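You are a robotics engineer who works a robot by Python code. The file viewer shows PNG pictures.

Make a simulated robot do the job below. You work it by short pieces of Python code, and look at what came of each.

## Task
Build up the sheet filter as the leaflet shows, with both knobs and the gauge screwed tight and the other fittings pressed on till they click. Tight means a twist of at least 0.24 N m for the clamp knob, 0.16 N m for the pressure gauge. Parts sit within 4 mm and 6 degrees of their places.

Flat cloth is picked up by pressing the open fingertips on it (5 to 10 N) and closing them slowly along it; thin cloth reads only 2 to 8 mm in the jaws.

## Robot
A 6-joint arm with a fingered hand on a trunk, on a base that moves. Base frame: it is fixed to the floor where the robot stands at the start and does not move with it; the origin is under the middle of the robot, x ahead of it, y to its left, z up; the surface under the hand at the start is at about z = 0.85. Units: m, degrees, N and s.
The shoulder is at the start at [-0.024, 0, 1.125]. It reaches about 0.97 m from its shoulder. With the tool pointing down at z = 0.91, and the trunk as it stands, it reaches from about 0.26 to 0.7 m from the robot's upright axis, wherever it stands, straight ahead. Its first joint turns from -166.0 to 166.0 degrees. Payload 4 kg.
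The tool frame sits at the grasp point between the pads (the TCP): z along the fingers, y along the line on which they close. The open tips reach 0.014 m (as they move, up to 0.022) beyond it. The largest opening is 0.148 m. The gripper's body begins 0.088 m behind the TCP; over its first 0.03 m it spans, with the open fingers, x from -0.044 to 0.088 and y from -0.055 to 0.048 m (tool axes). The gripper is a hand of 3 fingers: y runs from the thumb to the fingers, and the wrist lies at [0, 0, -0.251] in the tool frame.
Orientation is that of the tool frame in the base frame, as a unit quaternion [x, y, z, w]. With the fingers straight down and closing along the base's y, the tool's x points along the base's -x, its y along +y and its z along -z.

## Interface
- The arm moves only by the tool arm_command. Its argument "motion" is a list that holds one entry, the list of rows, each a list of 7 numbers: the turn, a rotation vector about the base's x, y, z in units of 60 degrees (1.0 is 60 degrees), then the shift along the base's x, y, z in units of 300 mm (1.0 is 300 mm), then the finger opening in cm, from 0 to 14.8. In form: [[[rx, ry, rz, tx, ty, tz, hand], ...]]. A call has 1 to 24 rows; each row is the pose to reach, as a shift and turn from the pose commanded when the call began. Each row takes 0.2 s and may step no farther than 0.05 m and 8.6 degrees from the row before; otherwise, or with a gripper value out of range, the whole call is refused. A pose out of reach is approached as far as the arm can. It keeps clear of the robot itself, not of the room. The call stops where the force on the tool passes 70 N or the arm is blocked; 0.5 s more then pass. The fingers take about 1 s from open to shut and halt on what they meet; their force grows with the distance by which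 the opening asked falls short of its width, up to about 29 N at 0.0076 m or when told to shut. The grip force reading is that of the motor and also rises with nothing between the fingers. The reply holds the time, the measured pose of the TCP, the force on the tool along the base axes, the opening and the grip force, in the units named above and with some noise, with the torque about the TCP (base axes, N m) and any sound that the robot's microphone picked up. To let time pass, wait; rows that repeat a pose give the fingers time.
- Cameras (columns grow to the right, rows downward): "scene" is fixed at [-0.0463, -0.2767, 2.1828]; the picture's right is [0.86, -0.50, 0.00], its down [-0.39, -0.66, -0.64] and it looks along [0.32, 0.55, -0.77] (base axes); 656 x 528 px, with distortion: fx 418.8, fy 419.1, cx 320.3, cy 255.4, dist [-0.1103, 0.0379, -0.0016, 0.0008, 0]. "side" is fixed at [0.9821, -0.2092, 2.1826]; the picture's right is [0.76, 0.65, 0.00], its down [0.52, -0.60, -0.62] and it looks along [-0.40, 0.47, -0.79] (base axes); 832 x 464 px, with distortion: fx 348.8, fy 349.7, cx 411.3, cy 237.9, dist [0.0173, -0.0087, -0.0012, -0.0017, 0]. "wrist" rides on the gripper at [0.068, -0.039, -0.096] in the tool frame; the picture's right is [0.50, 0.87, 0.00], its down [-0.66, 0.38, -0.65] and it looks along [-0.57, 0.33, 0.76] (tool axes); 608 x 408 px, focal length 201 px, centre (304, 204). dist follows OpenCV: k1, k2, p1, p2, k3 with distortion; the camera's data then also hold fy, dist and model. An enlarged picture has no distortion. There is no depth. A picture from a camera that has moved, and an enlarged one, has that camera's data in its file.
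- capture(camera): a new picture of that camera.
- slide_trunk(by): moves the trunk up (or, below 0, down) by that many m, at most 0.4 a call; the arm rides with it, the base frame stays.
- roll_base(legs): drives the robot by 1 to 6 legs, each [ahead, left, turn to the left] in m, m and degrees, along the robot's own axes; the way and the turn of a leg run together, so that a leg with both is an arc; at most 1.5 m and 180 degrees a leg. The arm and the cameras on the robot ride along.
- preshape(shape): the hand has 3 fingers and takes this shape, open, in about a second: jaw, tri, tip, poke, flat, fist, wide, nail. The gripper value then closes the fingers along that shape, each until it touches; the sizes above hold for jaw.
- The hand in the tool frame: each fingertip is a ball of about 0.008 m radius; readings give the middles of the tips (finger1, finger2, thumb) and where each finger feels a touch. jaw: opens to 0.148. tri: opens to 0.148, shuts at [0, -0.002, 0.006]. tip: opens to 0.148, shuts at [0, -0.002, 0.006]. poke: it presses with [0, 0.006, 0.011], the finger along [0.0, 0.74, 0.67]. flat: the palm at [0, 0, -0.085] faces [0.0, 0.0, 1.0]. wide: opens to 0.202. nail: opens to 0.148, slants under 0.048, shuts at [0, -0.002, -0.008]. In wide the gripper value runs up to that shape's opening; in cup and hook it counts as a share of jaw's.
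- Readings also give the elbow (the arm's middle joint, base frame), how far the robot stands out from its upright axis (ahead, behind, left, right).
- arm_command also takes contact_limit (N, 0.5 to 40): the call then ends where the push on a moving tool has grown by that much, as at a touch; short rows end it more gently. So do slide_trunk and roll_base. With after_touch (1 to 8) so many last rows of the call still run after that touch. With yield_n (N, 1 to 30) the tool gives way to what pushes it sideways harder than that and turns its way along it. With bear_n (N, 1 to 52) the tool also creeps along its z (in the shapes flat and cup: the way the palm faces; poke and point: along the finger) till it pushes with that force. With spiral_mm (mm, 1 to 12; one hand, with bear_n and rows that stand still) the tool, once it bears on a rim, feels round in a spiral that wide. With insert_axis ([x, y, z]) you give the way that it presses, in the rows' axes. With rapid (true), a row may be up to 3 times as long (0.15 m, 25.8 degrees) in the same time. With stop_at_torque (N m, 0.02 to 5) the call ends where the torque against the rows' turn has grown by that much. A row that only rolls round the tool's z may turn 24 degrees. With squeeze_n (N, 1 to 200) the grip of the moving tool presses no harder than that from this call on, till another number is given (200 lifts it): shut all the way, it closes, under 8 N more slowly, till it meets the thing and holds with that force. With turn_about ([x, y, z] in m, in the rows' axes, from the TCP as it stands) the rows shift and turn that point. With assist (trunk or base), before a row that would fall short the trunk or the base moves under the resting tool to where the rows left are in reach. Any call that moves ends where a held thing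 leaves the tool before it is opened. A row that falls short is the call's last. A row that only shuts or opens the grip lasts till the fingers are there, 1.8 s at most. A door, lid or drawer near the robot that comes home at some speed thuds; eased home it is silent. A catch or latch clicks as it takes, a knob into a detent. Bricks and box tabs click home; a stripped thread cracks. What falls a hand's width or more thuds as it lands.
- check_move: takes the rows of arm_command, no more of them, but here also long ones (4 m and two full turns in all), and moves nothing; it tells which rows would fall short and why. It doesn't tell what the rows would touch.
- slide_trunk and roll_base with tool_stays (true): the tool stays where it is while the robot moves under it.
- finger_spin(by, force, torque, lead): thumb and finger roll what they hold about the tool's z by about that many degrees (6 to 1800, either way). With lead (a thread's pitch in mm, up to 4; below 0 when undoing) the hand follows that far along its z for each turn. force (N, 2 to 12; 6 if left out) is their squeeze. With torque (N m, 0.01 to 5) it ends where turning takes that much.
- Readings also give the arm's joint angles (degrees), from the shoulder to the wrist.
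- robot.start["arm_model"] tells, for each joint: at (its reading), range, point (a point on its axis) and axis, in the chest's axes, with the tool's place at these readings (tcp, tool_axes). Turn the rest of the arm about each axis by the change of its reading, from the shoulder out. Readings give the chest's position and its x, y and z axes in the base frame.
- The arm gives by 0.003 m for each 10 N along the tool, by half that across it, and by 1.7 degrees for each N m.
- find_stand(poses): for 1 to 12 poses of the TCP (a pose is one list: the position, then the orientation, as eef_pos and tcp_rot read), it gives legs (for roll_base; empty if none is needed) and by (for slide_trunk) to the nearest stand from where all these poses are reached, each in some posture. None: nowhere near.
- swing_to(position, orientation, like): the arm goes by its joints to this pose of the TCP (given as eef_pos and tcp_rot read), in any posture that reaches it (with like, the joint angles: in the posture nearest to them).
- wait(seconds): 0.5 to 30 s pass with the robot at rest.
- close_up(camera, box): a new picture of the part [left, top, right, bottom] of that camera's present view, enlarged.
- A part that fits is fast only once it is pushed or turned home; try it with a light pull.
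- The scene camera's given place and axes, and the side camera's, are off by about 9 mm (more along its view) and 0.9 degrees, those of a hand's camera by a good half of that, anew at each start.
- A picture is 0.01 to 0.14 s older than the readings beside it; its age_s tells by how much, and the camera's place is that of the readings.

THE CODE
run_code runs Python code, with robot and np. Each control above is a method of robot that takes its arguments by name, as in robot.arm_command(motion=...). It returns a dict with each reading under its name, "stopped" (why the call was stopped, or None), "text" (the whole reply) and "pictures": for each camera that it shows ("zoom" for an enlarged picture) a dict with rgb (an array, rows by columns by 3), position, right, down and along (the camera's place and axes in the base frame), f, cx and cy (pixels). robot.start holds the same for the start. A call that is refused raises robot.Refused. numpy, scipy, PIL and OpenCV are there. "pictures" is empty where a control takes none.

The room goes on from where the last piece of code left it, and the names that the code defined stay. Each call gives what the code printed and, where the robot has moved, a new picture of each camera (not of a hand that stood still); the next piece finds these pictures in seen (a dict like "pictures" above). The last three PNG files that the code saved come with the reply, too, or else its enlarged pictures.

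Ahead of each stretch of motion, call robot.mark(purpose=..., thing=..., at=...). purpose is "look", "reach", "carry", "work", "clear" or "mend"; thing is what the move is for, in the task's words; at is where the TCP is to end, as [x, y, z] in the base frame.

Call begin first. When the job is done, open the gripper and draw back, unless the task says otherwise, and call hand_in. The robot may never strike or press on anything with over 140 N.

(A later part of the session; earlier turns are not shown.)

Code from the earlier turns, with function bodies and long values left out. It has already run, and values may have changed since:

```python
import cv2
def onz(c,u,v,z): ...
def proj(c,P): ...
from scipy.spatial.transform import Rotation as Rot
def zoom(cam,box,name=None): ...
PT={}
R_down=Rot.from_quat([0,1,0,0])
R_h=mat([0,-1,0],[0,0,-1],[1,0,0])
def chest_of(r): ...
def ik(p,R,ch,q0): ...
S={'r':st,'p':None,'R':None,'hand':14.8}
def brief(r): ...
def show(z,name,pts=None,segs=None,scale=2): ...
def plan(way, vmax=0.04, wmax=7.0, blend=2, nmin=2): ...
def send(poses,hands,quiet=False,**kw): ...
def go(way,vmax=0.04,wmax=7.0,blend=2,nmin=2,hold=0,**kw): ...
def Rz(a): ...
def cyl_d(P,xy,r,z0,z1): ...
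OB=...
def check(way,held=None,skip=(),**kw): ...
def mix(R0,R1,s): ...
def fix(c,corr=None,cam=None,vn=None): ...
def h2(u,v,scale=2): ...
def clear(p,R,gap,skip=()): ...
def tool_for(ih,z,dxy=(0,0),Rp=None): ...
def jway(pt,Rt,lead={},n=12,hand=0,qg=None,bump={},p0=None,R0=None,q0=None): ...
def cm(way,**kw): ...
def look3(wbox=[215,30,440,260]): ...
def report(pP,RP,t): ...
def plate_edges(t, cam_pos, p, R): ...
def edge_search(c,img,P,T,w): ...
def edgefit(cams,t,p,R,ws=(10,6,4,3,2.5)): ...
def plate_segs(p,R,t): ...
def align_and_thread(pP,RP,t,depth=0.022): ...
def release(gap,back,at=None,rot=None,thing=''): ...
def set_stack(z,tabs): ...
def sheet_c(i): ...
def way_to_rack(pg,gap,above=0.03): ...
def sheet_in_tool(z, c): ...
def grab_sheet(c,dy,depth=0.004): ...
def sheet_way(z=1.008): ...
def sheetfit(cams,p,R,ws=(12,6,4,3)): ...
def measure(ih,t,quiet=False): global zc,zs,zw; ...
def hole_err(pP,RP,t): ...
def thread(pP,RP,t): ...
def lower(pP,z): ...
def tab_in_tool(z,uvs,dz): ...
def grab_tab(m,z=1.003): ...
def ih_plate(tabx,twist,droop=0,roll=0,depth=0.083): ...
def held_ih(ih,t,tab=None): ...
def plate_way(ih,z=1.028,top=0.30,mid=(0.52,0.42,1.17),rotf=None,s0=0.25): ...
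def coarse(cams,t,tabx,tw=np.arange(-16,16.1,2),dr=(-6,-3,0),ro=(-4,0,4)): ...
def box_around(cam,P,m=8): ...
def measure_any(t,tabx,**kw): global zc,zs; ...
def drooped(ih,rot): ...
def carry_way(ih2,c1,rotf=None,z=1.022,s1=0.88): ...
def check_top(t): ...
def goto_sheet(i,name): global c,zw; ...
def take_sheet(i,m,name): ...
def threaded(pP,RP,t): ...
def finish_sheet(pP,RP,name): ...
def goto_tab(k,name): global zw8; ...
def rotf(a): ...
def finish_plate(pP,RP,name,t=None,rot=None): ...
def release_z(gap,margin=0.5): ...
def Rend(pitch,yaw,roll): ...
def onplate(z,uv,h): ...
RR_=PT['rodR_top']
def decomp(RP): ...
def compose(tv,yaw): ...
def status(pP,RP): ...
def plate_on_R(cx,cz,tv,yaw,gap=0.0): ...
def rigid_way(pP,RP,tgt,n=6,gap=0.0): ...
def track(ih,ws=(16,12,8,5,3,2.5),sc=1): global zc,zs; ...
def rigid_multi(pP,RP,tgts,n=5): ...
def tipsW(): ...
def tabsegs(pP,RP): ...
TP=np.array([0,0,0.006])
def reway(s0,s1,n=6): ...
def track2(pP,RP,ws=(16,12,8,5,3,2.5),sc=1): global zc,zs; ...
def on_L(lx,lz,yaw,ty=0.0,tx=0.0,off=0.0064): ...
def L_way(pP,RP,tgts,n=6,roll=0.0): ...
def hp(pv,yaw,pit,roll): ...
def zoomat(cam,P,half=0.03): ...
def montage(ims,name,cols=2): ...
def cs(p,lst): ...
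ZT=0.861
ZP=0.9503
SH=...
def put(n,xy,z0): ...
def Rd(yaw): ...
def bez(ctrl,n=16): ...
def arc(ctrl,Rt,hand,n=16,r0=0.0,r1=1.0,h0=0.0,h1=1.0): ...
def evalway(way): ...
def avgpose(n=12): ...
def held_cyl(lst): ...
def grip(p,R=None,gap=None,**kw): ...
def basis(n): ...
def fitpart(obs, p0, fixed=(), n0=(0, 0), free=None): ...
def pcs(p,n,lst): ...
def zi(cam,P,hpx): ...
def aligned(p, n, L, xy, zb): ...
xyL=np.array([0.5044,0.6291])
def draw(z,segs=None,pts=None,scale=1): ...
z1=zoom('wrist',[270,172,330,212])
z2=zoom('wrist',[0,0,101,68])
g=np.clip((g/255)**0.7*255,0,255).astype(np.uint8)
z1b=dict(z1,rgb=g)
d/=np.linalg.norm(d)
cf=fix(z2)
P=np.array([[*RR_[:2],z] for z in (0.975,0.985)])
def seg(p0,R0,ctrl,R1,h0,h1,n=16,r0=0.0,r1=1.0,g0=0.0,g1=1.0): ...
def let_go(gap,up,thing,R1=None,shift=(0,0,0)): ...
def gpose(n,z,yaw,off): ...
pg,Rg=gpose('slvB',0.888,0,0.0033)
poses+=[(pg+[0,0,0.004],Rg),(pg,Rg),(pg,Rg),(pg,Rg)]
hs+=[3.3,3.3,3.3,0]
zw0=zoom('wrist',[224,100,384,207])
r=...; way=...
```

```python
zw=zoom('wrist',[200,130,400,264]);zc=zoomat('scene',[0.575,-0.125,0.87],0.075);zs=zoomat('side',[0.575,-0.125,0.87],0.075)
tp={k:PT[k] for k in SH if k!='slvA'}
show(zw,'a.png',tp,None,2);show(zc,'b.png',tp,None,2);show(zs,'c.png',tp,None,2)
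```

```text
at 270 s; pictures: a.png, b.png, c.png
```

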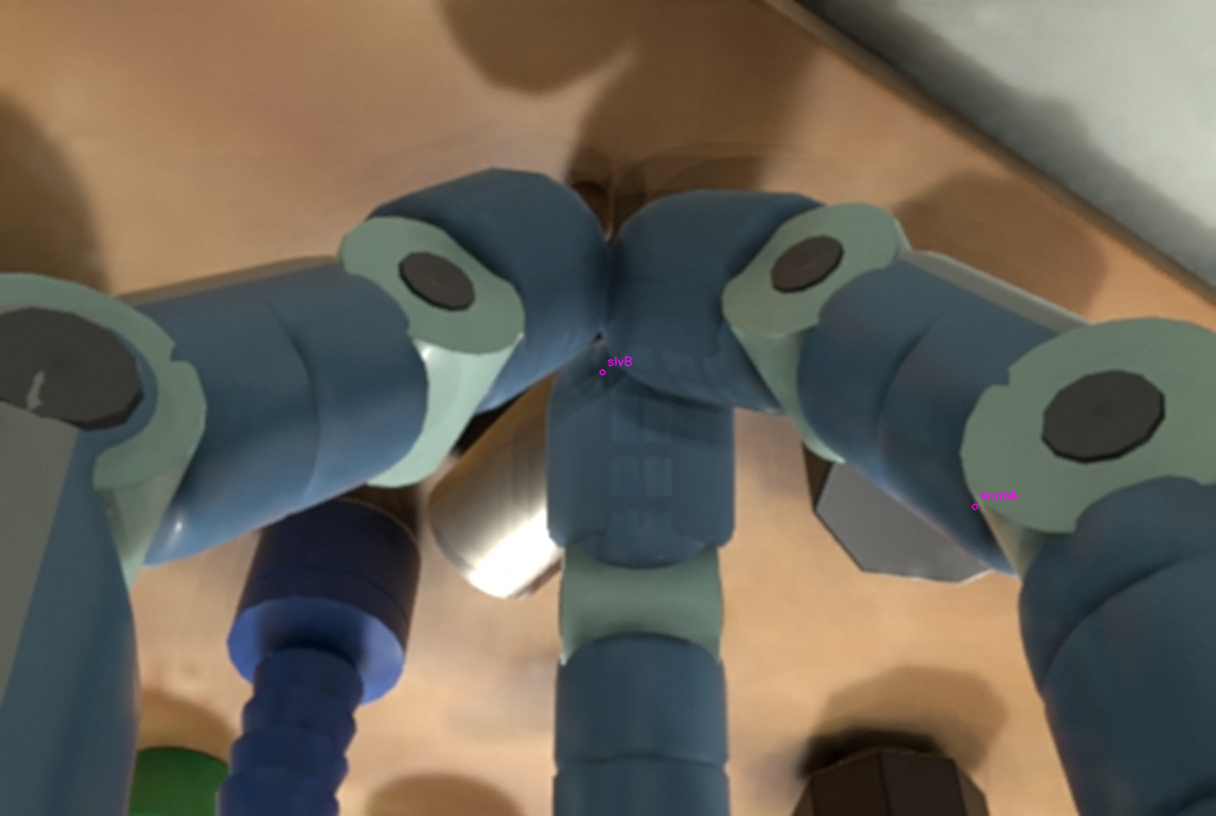

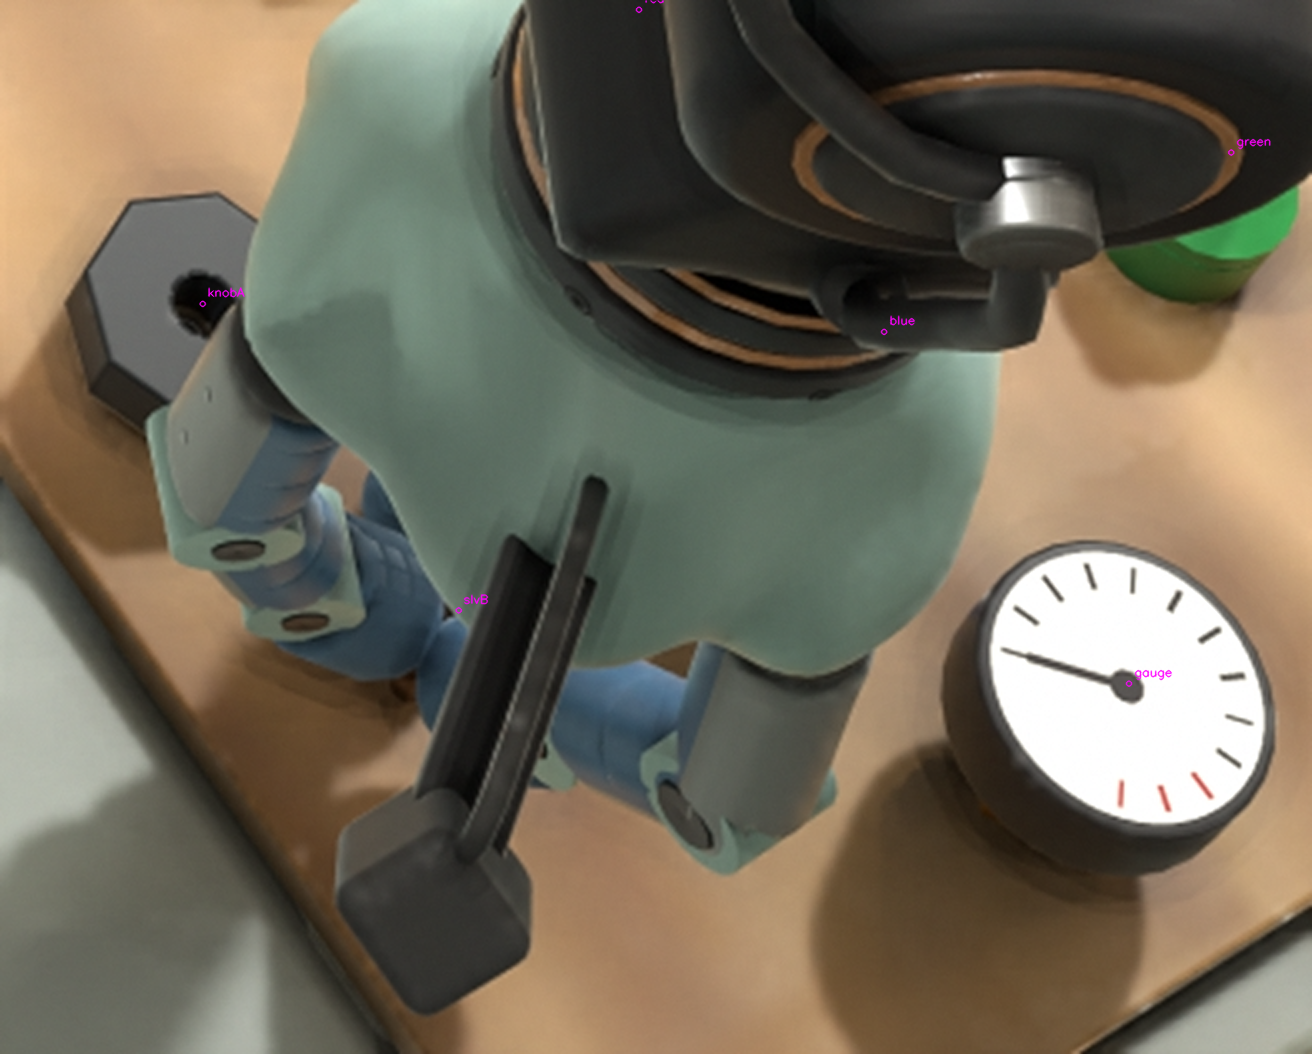

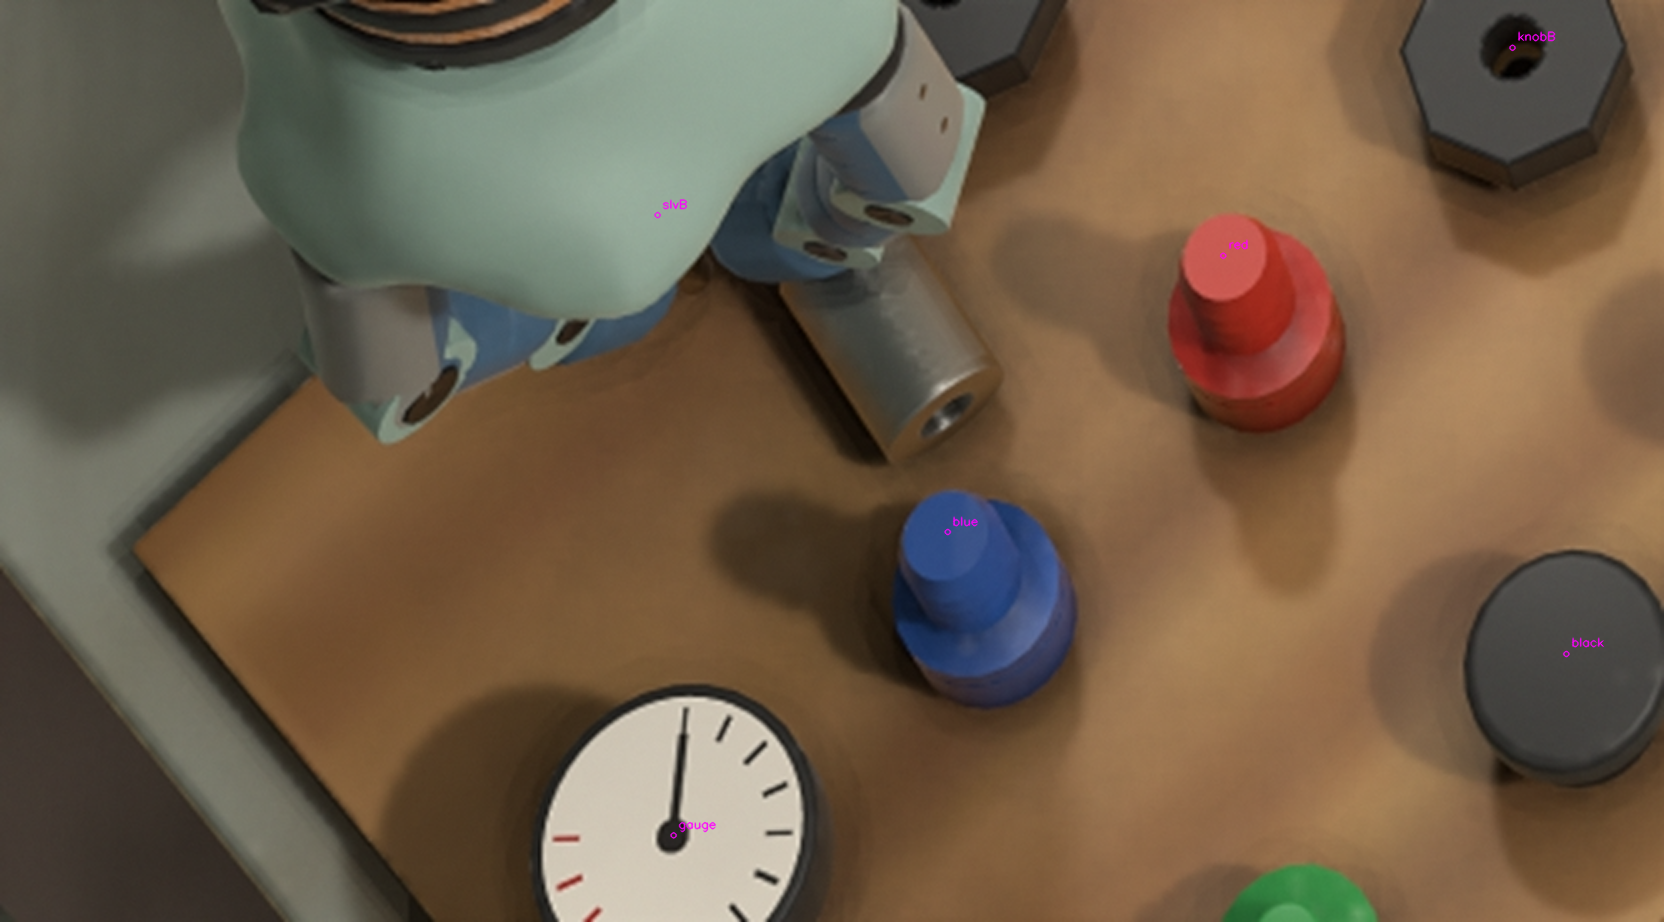

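```python
cf=fix(zs)
e1=onz(cf,*h2(947,416),ZT+0.010)
mid=onz(cf,*h2((780+905)/2,(290+240)/2),ZT+0.010)
ax=(e1-mid)/np.linalg.norm(e1-mid);ctr=e1-ax*0.015
print(e1,mid,ctr,np.degrees(np.arctan2(ax[1],ax[0])))
OB['pegB']=lambda P:cyl_d(P,PT['slvB'],0.004,0.85,0.872)
yaw0=np.degrees(np.arctan2(ax[1],ax[0]))
for dy in (0,-10,10):
  for tilt in (0,-10,10,-20):
    for sh in (0,-0.003):
        R=Rz(yaw0+dy)*Rot.from_euler('y',tilt,degrees=True)*R_down
        p=ctr+ax*sh+[0,0,0.0]-R.apply(TP)
        print(dy,tilt,sh,clear(p,R,3.2),clear(p,R,1.5)[:2])
```

```text
[ 0.5802 -0.111   0.871 ] [ 0.5529 -0.1069  0.871 ] [ 0.5654 -0.1088  0.871 ] -8.5321359146764
0 0 0 [(-6.3, 'knobA'), (1.8, 'red'), (2.0, 'tray')] [(-2.9, 'knobA'), (2.0, 'red')]
0 0 -0.003 [(-6.5, 'knobA'), (0.6, 'red'), (2.0, 'tray')] [(-4.0, 'knobA'), (1.3, 'red')]
0 -10 0 [(-8.9, 'knobA'), (-1.6, 'tray'), (1.7, 'red')] [(-7.3, 'knobA'), (-0.3, 'tray')]
0 -10 -0.003 [(-9.2, 'knobA'), (-1.6, 'tray'), (2.1, 'red')] [(-7.7, 'knobA'), (-0.3, 'tray')]
0 10 0 [(-3.7, 'knobA'), (-1.6, 'tray'), (0.9, 'red')] [(-0.3, 'tray'), (0.3, 'knobA')]
0 10 -0.003 [(-4.6, 'knobA'), (-1.6, 'tray'), (0.9, 'red')] [(-0.7, 'knobA'), (-0.3, 'tray')]
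0 -20 0 [(-11.2, 'knobA'), (-5.1, 'tray'), (1.9, 'table')] [(-8.4, 'knobA'), (-2.6, 'tray')]
0 -20 -0.003 [(-10.6, 'knobA'), (-5.1, 'tray'), (1.9, 'table')] [(-8.4, 'knobA'), (-2.6, 'tray')]
-10 0 0 [(-7.8, 'knobA'), (1.6, 'blue'), (2.0, 'tray')] [(-4.5, 'knobA'), (2.0, 'tray')]
-10 0 -0.003 [(-9.4, 'knobA'), (2.0, 'tray'), (2.7, 'blue')] [(-5.9, 'knobA'), (2.0, 'tray')]
-10 -10 0 [(-11.7, 'knobA'), (-1.6, 'tray'), (3.4, 'blue')] [(-8.1, 'knobA'), (-0.3, 'tray')]
-10 -10 -0.003 [(-11.7, 'knobA'), (-1.6, 'tray'), (5.1, 'blue')] [(-8.1, 'knobA'), (-0.3, 'tray')]
-10 10 0 [(-4.9, 'knobA'), (-1.6, 'tray'), (0.7, 'blue')] [(-0.4, 'knobA'), (-0.3, 'tray')]
-10 10 -0.003 [(-5.7, 'knobA'), (-1.6, 'tray'), (1.1, 'blue')] [(-1.6, 'knobA'), (-0.3, 'tray')]
-10 -20 0 [(-14.6, 'knobA'), (-5.1, 'tray'), (1.9, 'table')] [(-12.2, 'knobA'), (-2.6, 'tray')]
-10 -20 -0.003 [(-14.6, 'knobA'), (-5.1, 'tray'), (1.9, 'table')] [(-13.3, 'knobA'), (-2.6, 'tray')]
10 0 0 [(-6.4, 'red'), (-3.0, 'knobA'), (2.0, 'tray')] [(-5.4, 'red'), (-0.3, 'knobA')]
10 0 -0.003 [(-7.0, 'red'), (-3.1, 'knobA'), (2.0, 'tray')] [(-5.4, 'red'), (-0.7, 'knobA')]
10 -10 0 [(-4.6, 'knobA'), (-2.7, 'red'), (-1.6, 'tray')] [(-2.7, 'knobA'), (-0.3, 'tray')]
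10 -10 -0.003 [(-3.9, 'knobA'), (-1.6, 'tray'), (-1.4, 'red')] [(-2.8, 'knobA'), (-0.3, 'tray')]
10 10 0 [(-4.7, 'red'), (-1.6, 'tray'), (-0.8, 'knobA')] [(-4.3, 'red'), (-0.3, 'tray')]
10 10 -0.003 [(-6.2, 'red'), (-1.6, 'tray'), (-1.5, 'knobA')] [(-5.8, 'red'), (-0.3, 'tray')]
10 -20 0 [(-5.1, 'tray'), (-4.2, 'knobA'), (1.9, 'table')] [(-3.3, 'knobA'), (-2.6, 'tray')]
10 -20 -0.003 [(-5.1, 'tray'), (-3.4, 'knobA'), (1.9, 'table')] [(-2.6, 'knobA'), (-2.6, 'tray')]
at 270 s; pictures: none, as the robot has not moved
```

```python
def lying(ctr,ax):
    def f(P):
        d=P-ctr;t=d@ax;q=np.stack([np.linalg.norm(d-np.outer(t,ax),axis=1)-0.01,np.abs(t)-0.015],1)
        return np.linalg.norm(np.maximum(q,0),axis=1)+np.minimum(q.max(1),0)
    return f
OB['slvB']=lying(ctr,ax)
def sg_pose(psi,lean,sh,h=0.0,lat=0.0):
    b=np.cross([0,0,1],ax)
    R=Rot.from_rotvec(-b*np.radians(lean))*Rd(yaw0-90+psi)
    return ctr+ax*sh+b*lat+[0,0,h]-R.apply(TP),R
def desc_clear(p,R,gap,skip=('tray','table','slvB')):
    return min(clear(p+[0,0,dz],R,gap,skip=skip)[0] for dz in (0,0.005,0.01,0.02,0.03))
for psi in (0,6):
  for lean in (0,4):
    for sh in (-0.004,-0.008,-0.011):
        p,R=sg_pose(psi,lean,sh,0.0005)
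        print(psi,lean,sh,desc_clear(p,R,3.6),desc_clear(p,R,2.6),[c for c in clear(p,R,3.6,skip=[k for k in OB if k not in('tray','slvB')])],R.apply([0,-1,0]).round(2),R.apply([0,0,-1]).round(2))
```

```text
0 0 -0.004 (-3.4, 'red') (-2.9, 'red') [(2.5, 'tray'), (4.5, 'slvB')] [-0.99  0.15  0.  ] [0. 0. 1.]
0 0 -0.008 (0.4, 'red') (1.0, 'red') [(2.5, 'tray'), (4.5, 'slvB')] [-0.99  0.15  0.  ] [0. 0. 1.]
0 0 -0.011 (3.3, 'red') (4.0, 'red') [(2.5, 'tray'), (4.5, 'slvB')] [-0.99  0.15  0.  ] [0. 0. 1.]
0 4 -0.004 (-0.2, 'red') (0.2, 'red') [(0.7, 'tray'), (4.6, 'slvB')] [-0.99  0.15 -0.07] [-0.07  0.01  1.  ]
0 4 -0.008 (3.5, 'red') (4.1, 'red') [(0.7, 'tray'), (4.6, 'slvB')] [-0.99  0.15 -0.07] [-0.07  0.01  1.  ]
0 4 -0.011 (6.3, 'red') (5.5, 'pegB') [(0.7, 'tray'), (4.6, 'slvB')] [-0.99  0.15 -0.07] [-0.07  0.01  1.  ]
6 0 -0.004 (1.4, 'red') (1.7, 'red') [(2.5, 'tray'), (3.0, 'slvB')] [-1.    0.04  0.  ] [0. 0. 1.]
6 0 -0.008 (3.3, 'pegB') (3.1, 'pegB') [(2.5, 'tray'), (3.0, 'slvB')] [-1.    0.04  0.  ] [0. 0. 1.]
6 0 -0.011 (4.5, 'pegB') (3.3, 'pegB') [(2.5, 'tray'), (3.0, 'slvB')] [-1.    0.04  0.  ] [0. 0. 1.]
6 4 -0.004 (2.6, 'pegB') (2.6, 'pegB') [(0.7, 'tray'), (3.1, 'slvB')] [-1.    0.04 -0.07] [-0.07  0.01  1.  ]
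6 4 -0.008 (3.3, 'pegB') (3.0, 'pegB') [(0.7, 'tray'), (3.1, 'slvB')] [-1.    0.04 -0.07] [-0.07  0.01  1.  ]
6 4 -0.011 (4.4, 'pegB') (3.3, 'pegB') [(0.7, 'tray'), (3.1, 'slvB')] [-1.    0.04 -0.07] [-0.07  0.01  1.  ]
at 270 s; pictures: none, as the robot has not moved
```

```python
pg,Rg=sg_pose(2,3,-0.009,0.0007);ph=pg+[0,0,0.05]
way=[(S['p']+[0,0,0.014],S['R'],0.45)]+seg(S['p']+[0,0,0.014],S['R'],[S['p']+[0,0,0.045],ph+[-0.005,0,0.008],ph],Rg,0.45,3.6,n=10)
S['hand']=0.45
check(way,vmax=0.02,wmax=7.5)
if cm(way,vmax=0.02,wmax=7.5):
    robot.mark(purpose='mend',thing='sleeve',at=[float(a) for a in pg])
    r=go(way,vmax=0.02,wmax=7.5,hold=1)
    zw=zoom('wrist',[224,90,384,197]);zc=zoomat('scene',[0.565,-0.115,0.87],0.055);zs=zoomat('side',[0.565,-0.115,0.87],0.055)
    sg=pcs(ctr+ax*0.015,ax,[(0,0.01),(0,0.0045),(0.03,0.01)])
    show(zw,'a.png',tp,sg,2);show(zc,'b.png',tp,sg,2);show(zs,'c.png',tp,sg,2)
```

```text
rows 16 ikerr 0.0 qend [ 31.  36.   0.  88.   7.  47. -28.] max dq [0. 1. 0. 0. 0. 1. 7.] min|q6| 46.0
   [(('hand', 'slvB'), np.float64(1.3), 0), (('hand', 'pegB'), np.float64(6.2), 0), (('hand', 'tray'), np.float64(17.0), 0), (('hand', 'knobA'), np.float64(17.7), 0), (('hand', 'table'), np.float64(24.0), 0), (('hand', 'red'), np.float64(24.1), 15)]
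every row is in reach
t: 273.7 | eef_pos: [0.5566, -0.106, 0.9268] | tcp_rot: [0.746, 0.665, 0.016, 0.021] | wrist_force: [-0.8, -0.2, -0.1] | torque: [0.01, 0.01, -0.04] | finger_gap: 0.0361 | gripper_force: 0.0 | fingertips: [[0.0213, 0.0118, 0.0062], [-0.0222, 0.0125, 0.0062], [-0.0004, -0.0258, 0.0059]] | joint angles: [30.3, 36.2, 0.0, 88.0, 6.7, 46.6, -27.9] | joints allow a turn about the tool's z of: [200.0, -140.0] | robot x, y, heading: [0.071, 0.1769, 0.1]
  actual [ 0.5551 -0.107   0.9272] err mm [-1.1  0.4 -0.5] deg [-0.14  0.02 -0.11] stopped: None
at 274 s; pictures: scene, wrist, side, a.png, b.png, c.png
```

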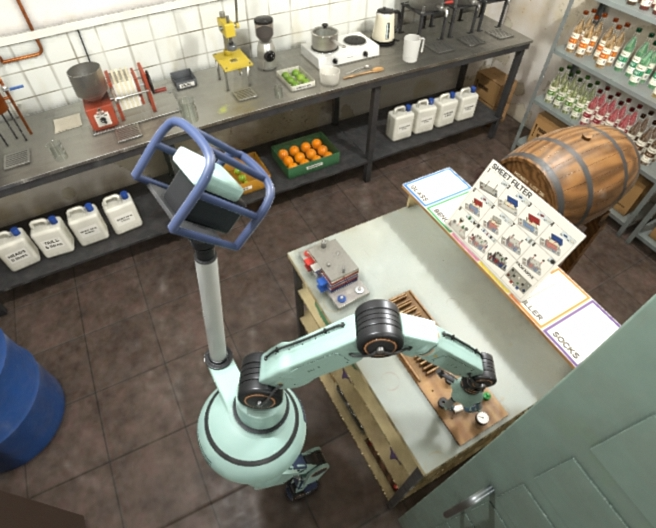

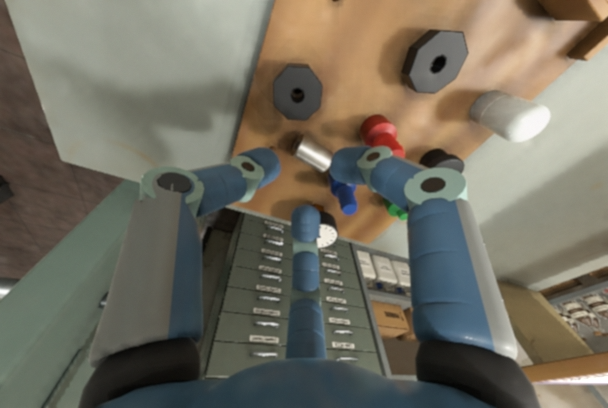

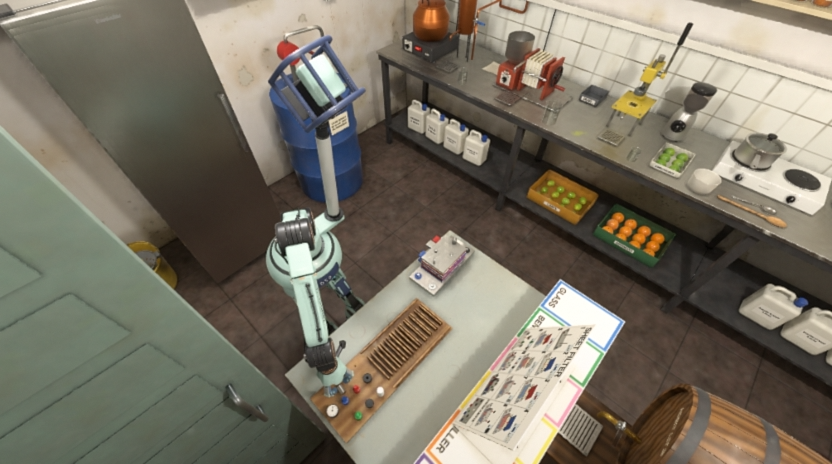

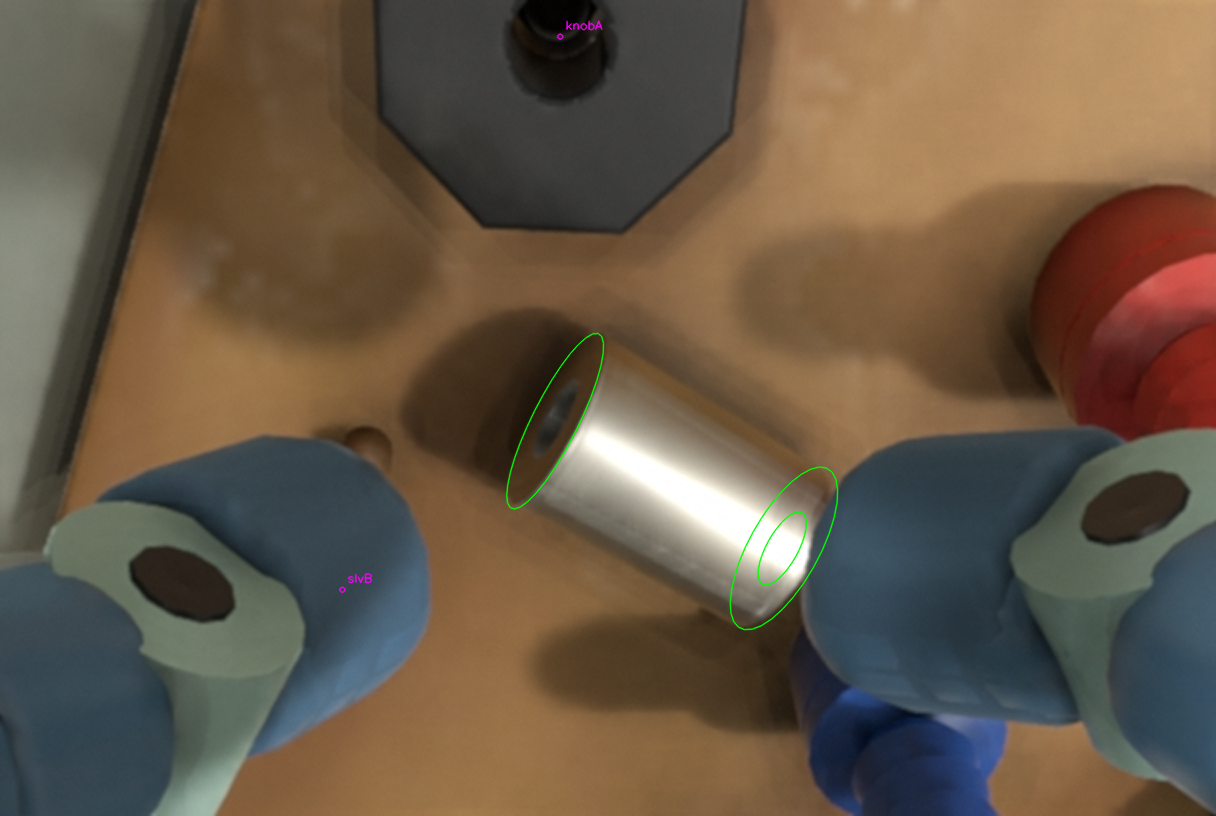

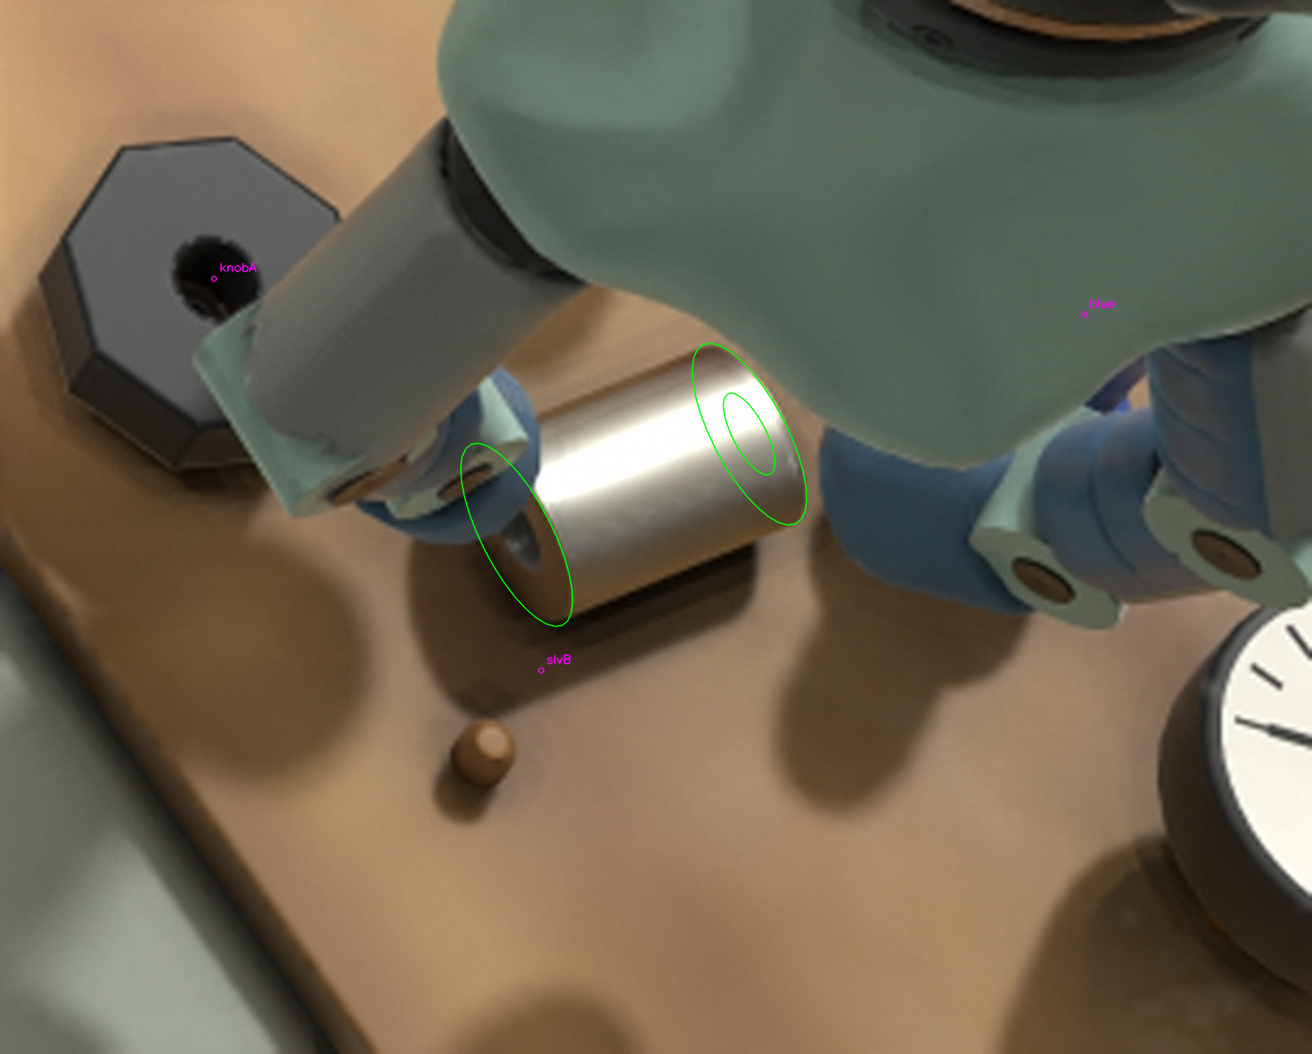

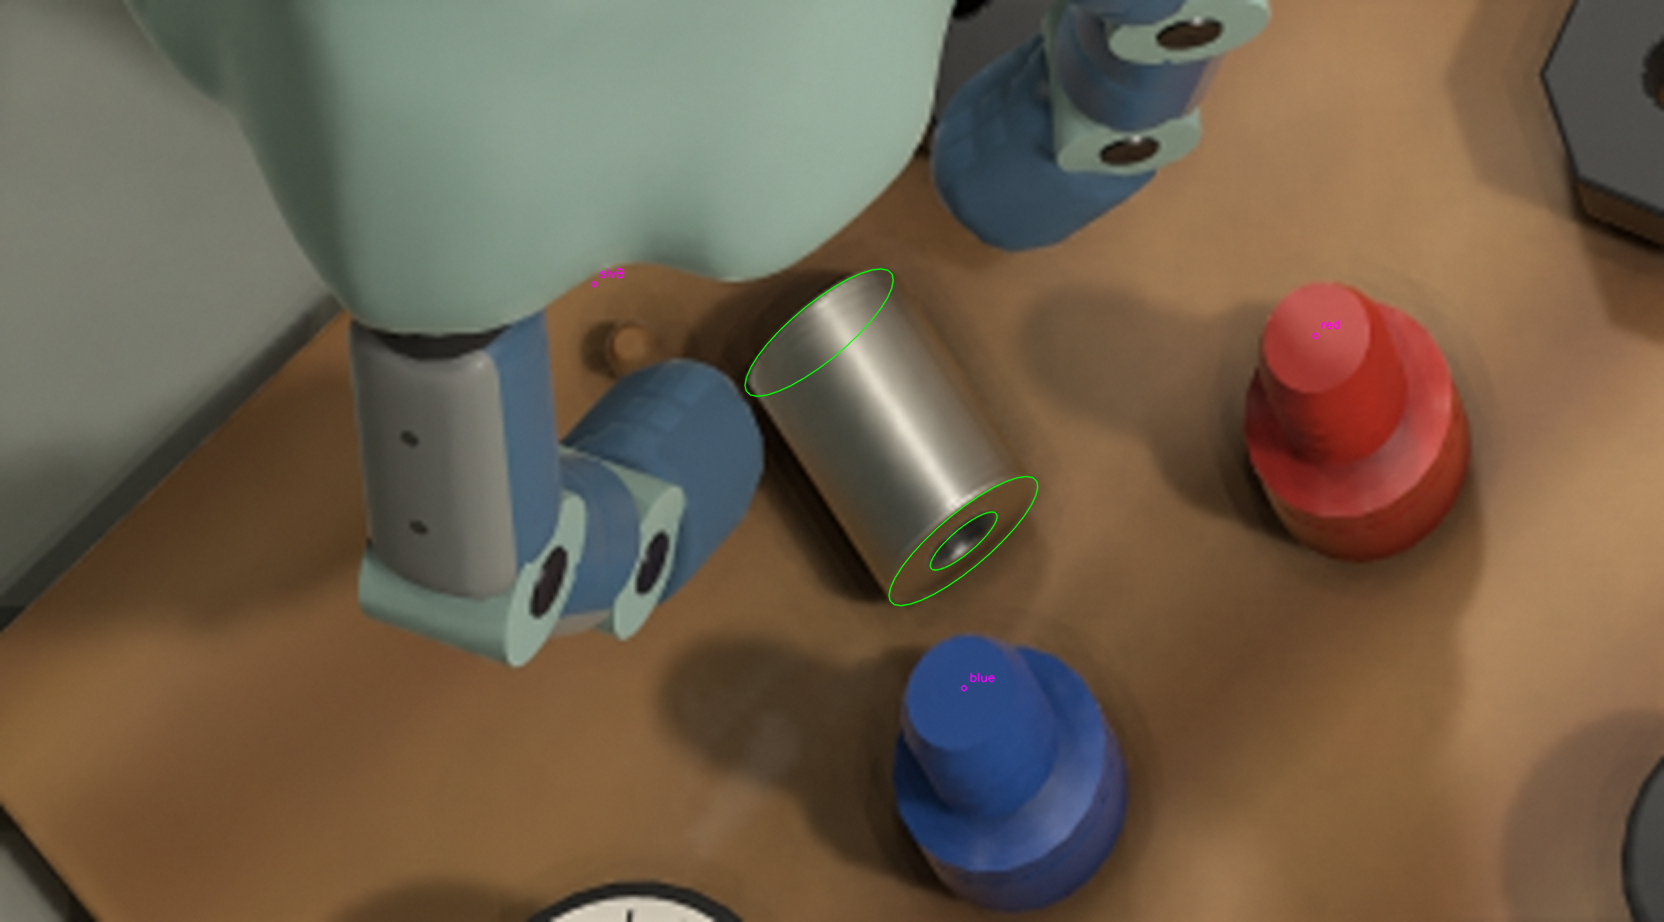

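```python
OB['pegB']=lambda P:cyl_d(P,PT['slvB'],0.0035,0.85,0.868)
robot.mark(purpose='mend',thing='sleeve',at=[float(a) for a in pg])
r=go([(pg,Rg,3.6)],vmax=0.012,contact_limit=3,quiet=True)
print(r['stopped'],r['eef_pos'],r['wrist_force'])
if not r['stopped']:
    r=send([(pg,Rg)]*2,[0,0],squeeze_n=7)
else: brief(r)
zw=zoom('wrist',[224,110,384,217]);zc=zoomat('scene',[0.56,-0.11,0.87],0.045);zs=zoomat('side',[0.56,-0.11,0.87],0.045)
show(zw,'a.png',None,sg,2);montage([draw(zc,sg),draw(zs,sg)],'b.png')
```

```text
None [0.5566, -0.1056, 0.8791] [1.4, 0.9, 0.4]
t: 277.9 | eef_pos: [0.5566, -0.1057, 0.8795] | tcp_rot: [0.746, 0.665, 0.016, 0.021] | wrist_force: [0.0, 0.0, 0.4] | mean force: [0.2, 0.15, 0.13] | torque: [-0.02, -0.04, -0.01] | finger_gap: 0.011 | gripper_force: 7.0 | fingertips: [[0.0139, 0.0071, 0.0061], [-0.0149, 0.0068, 0.0051], [-0.0007, -0.0075, 0.005]] | touch: [[0.0092, 0.006, 0.0061], [-0.0101, 0.0078, 0.0078], [0.0001, -0.002, 0.0044]] | joint angles: [30.0, 40.9, 0.0, 88.6, 7.3, 41.3, -28.5] | joints allow a turn about the tool's z of: [200.0, -140.0] | robot x, y, heading: [0.071, 0.1769, 0.1]
  actual [ 0.5568 -0.1071  0.878 ] err mm [0.6 0.3 0.3] deg [-0.   -0.02  0.01] stopped: None
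at 278 s; pictures: scene, wrist, side, a.png, b.png
```

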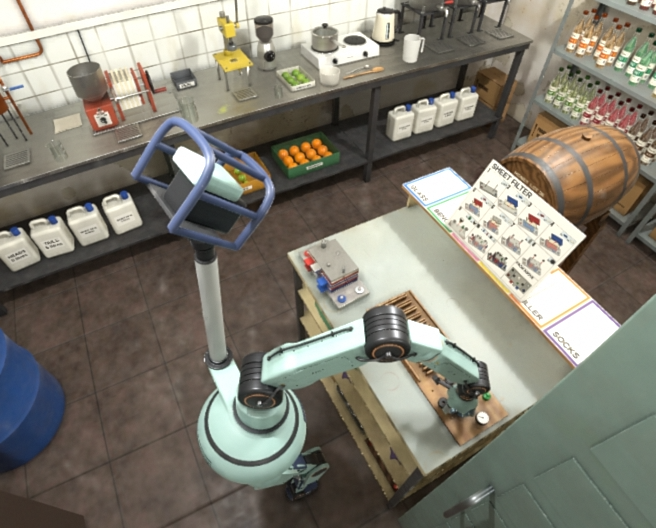

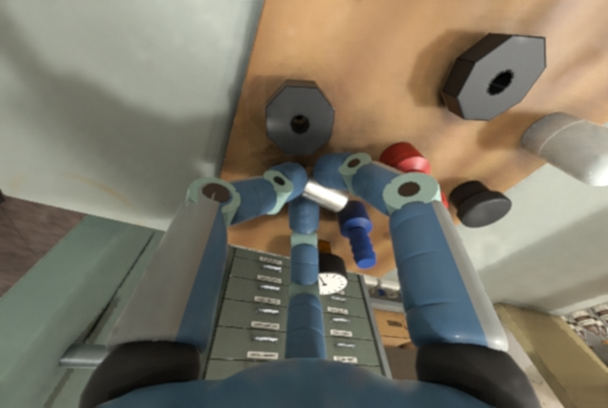

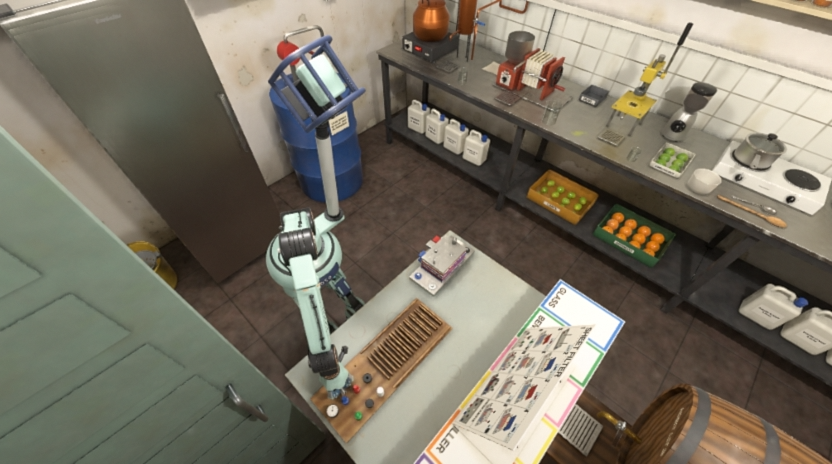

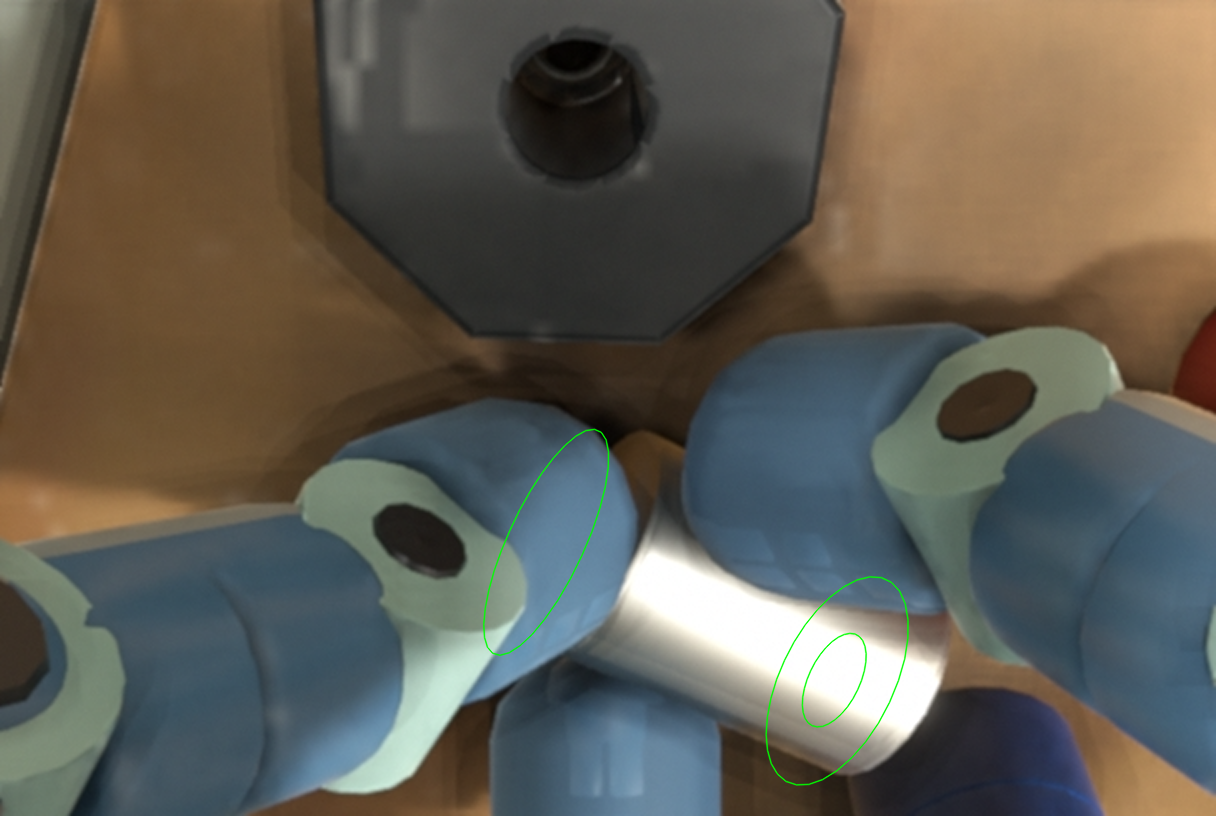

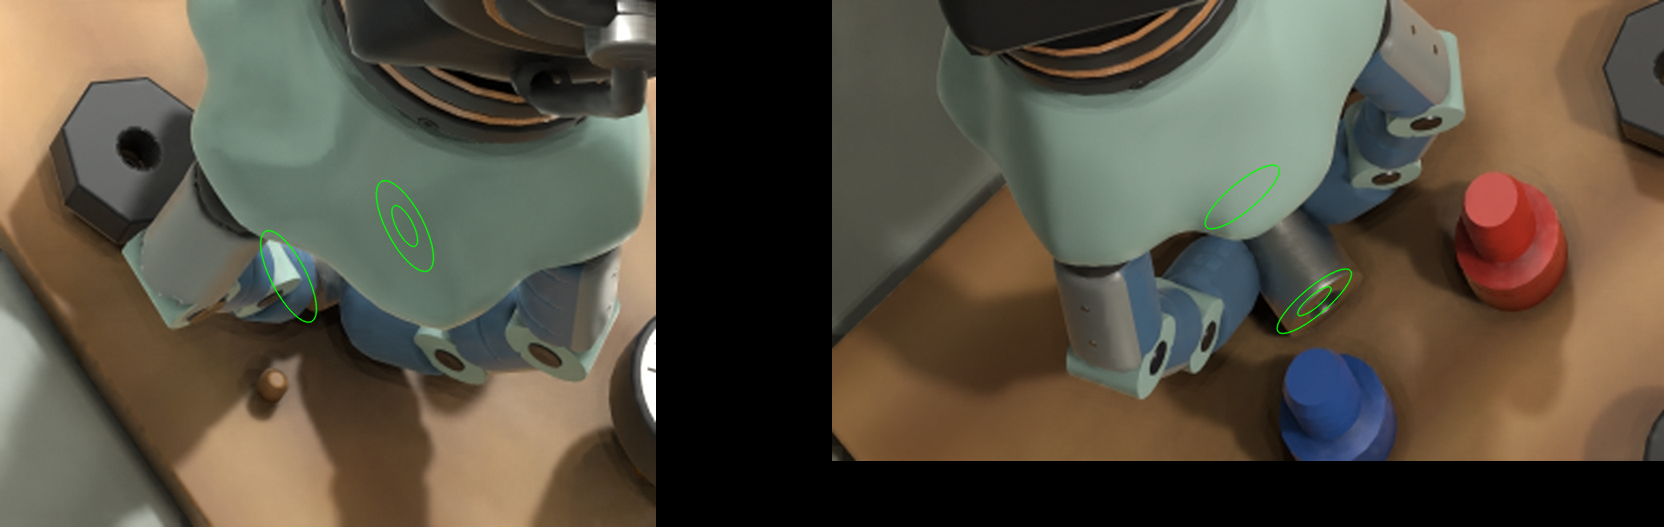

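```python
del OB['slvB']
Ps=[];
for y in np.linspace(-0.002,0.028,4):
    for a in np.radians(np.arange(0,360,30)): Ps.append([0.01*np.cos(a),y,0.006+0.01*np.sin(a)])
HS=(np.array(Ps),np.zeros(len(Ps)))
ch=chest_of(S['r'])
for gam in (60,75,90,105):
    Rt=Rz(gam)*R_h;ph=np.array([RR_[0],RR_[1],0.9915+0.028+0.008])-Rt.apply(TP)
    p1=S['p']+[0,0,0.025]
    way=[(p1,S['R'],0)]+seg(p1,S['R'],[S['p']+[0,0,0.15],[0.53,0.25,1.06],ph+[0,-0.03,0.03],ph],Rt,0,0,r0=0.1,r1=0.95)
    q=np.array(S['r']['joint angles']);Q=[]
    for p,R,h in way:
        q,e=ik(p,R,ch,q);Q.append(q.round(0).astype(int).tolist())
    print(gam,Q[::4],Q[-1]);check(way,held=HS,vmax=0.045,wmax=7.5)
    print('  low',[clear(ph-[0,0,d],Rt,2.0,skip=('rodR',))[:2] for d in (0.025,0.03,0.035)])
```

```text
60 [[30, 39, 0, 88, 7, 44, -28], [27, 32, 0, 85, 18, 68, -14], [18, 26, 0, 100, 47, 75, 7], [3, 25, 0, 123, 92, 71, 6], [-14, 36, 0, 134, 134, 87, 0]] [-14, 36, 0, 134, 134, 87, 0]
rows 22 ikerr 0.0 qend [-14.  36.   0. 134. 134.  87.   0.] max dq [ 4.  3.  0.  4. 10.  7.  4.] min|q6| 43.0
   [(('held', 'tray'), np.float64(7.5), 0), (('held', 'blue'), np.float64(8.2), 0), (('hand', 'tray'), np.float64(9.2), 0), (('held', 'rodR'), np.float64(9.6), 21), (('hand', 'red'), np.float64(9.8), 0), (('hand', 'knobA'), np.float64(10.3), 0)]
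  low [[(16.1, 'stack'), (42.9, 'green_stud')], [(11.1, 'stack'), (40.6, 'green_stud')], [(6.2, 'stack'), (38.6, 'green_stud')]]
75 [[30, 39, 0, 88, 7, 44, -28], [26, 33, 0, 83, 15, 70, -13], [16, 29, 0, 93, 40, 81, 10], [4, 29, 0, 112, 78, 77, 15], [-8, 38, 0, 124, 113, 85, 9]] [-8, 38, 0, 124, 113, 85, 9]
rows 20 ikerr 0.0 qend [ -8.  38.   0. 124. 113.  85.   9.] max dq [3. 3. 0. 4. 9. 8. 5.] min|q6| 43.0
   [(('held', 'tray'), np.float64(7.8), 0), (('held', 'blue'), np.float64(8.2), 0), (('hand', 'tray'), np.float64(9.5), 0), (('held', 'rodR'), np.float64(9.6), 19), (('hand', 'red'), np.float64(9.9), 0), (('hand', 'knobA'), np.float64(10.3), 0)]
  low [[(21.1, 'stack'), (47.8, 'green_stud')], [(16.6, 'stack'), (45.1, 'green_stud')], [(12.0, 'stack'), (42.8, 'green_stud')]]
90 [[30, 39, 0, 88, 7, 44, -28], [25, 33, 0, 82, 13, 71, -13], [14, 32, 0, 87, 35, 86, 12], [2, 34, 0, 101, 67, 84, 22], [-6, 42, 0, 111, 95, 87, 19]] [-6, 42, 0, 111, 95, 87, 19]
rows 19 ikerr 0.0 qend [ -6.  42.   0. 111.  95.  87.  19.] max dq [3. 3. 0. 3. 8. 9. 5.] min|q6| 43.0
   [(('held', 'tray'), np.float64(7.9), 0), (('held', 'blue'), np.float64(8.2), 0), (('hand', 'tray'), np.float64(9.5), 0), (('held', 'rodR'), np.float64(9.6), 18), (('hand', 'red'), np.float64(9.9), 0), (('hand', 'knobA'), np.float64(10.3), 0)]
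  low [[(25.0, 'stack'), (43.2, 'rack')], [(20.2, 'stack'), (38.2, 'rack')], [(15.6, 'stack'), (33.3, 'rack')]]
105 [[30, 39, 0, 88, 7, 44, -28], [24, 33, 0, 81, 10, 72, -12], [12, 35, 0, 81, 29, 91, 12], [0, 39, 0, 89, 58, 92, 28], [-6, 47, 0, 97, 82, 93, 28]] [-6, 47, 0, 97, 82, 93, 28]
rows 19 ikerr 0.0 qend [-6. 47.  0. 97. 82. 93. 28.] max dq [3. 3. 0. 3. 7. 9. 5.] min|q6| 43.0
   [(('held', 'tray'), np.float64(7.6), 0), (('held', 'blue'), np.float64(8.2), 0), (('hand', 'tray'), np.float64(9.3), 0), (('held', 'rodR'), np.float64(9.6), 18), (('hand', 'red'), np.float64(9.8), 0), (('hand', 'knobA'), np.float64(10.3), 0)]
  low [[(21.4, 'stack'), (42.5, 'rack')], [(16.9, 'stack'), (37.5, 'rack')], [(12.2, 'stack'), (32.5, 'rack')]]
at 278 s; pictures: none, as the robot has not moved
```

```python
Rt=Rz(90)*Rot.from_euler('y',2,degrees=True)*R_h;ph=np.array([RR_[0],RR_[1],0.9915+0.028+0.008])-Rt.apply(TP)
print('sleeve axis in tool',S['R'].inv().apply(ax),'-> world',Rt.apply(S['R'].inv().apply(ax)))
at_=S['R'].inv().apply(ax);w=Rt.apply(at_);Rt=Rot.from_rotvec(np.cross(w,[0,0,-1])*0.7)*Rt;print(Rt.apply(at_))
ph=np.array([RR_[0],RR_[1],0.9915+0.028+0.008])-Rt.apply(TP)
p1=S['p']+[0,0,0.025]
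way=[(p1,S['R'],0)]+seg(p1,S['R'],[S['p']+[0,0,0.15],[0.53,0.25,1.06],ph+[0,-0.03,0.03],ph],Rt,0,0,r0=0.1,r1=0.95)
if cm(way,vmax=0.038,wmax=6.5):
    robot.mark(purpose='carry',thing='sleeve',at=[float(a) for a in ph-[0,0,0.033]])
    r=go(way,vmax=0.038,wmax=6.5,hold=1)
    zw=zoom('wrist',[264,130,424,237]);zc=zoomat('scene',RR_+[0,0,0.015],0.045);zs=zoomat('side',RR_+[0,0,0.015],0.045)
    sg=cs(RR_,[(0.9915,0.006)])
    show(zw,'a.png',None,sg,2);show(zc,'b.png',None,sg,2);show(zs,'c.png',None,sg,2)
```

```text
sleeve axis in tool [-0.0349  0.998   0.0523] -> world [-0.0349  0.0175 -0.9992]
[-0.0105  0.0052 -0.9999]
every row is in reach
t: 282.8 | eef_pos: [0.5056, 0.4811, 1.0282] | tcp_rot: [0.726, 0.009, 0.008, -0.688] | wrist_force: [-0.4, 0.5, -0.4] | torque: [0.01, -0.02, 0.01] | finger_gap: 0.0105 | gripper_force: 6.8 | fingertips: [[0.0126, 0.0048, 0.0053], [-0.0137, 0.0065, 0.005], [0.0005, -0.004, 0.0032]] | touch: [[0.0075, 0.0072, 0.0137], [-0.01, 0.0074, 0.0135], [0.001, 0.002, 0.0051]] | joint angles: [-6.4, 40.0, 0.0, 111.7, 94.5, 84.3, 19.3] | joints allow a turn about the tool's z of: [150.0, -190.0] | robot x, y, heading: [0.071, 0.1769, 0.1]
  actual [0.5046 0.4807 1.0269] err mm [-0.7  1.3 -0.9] deg [-0.2   0.03  0.26] stopped: None
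at 283 s; pictures: scene, wrist, side, a.png, b.png, c.png
```

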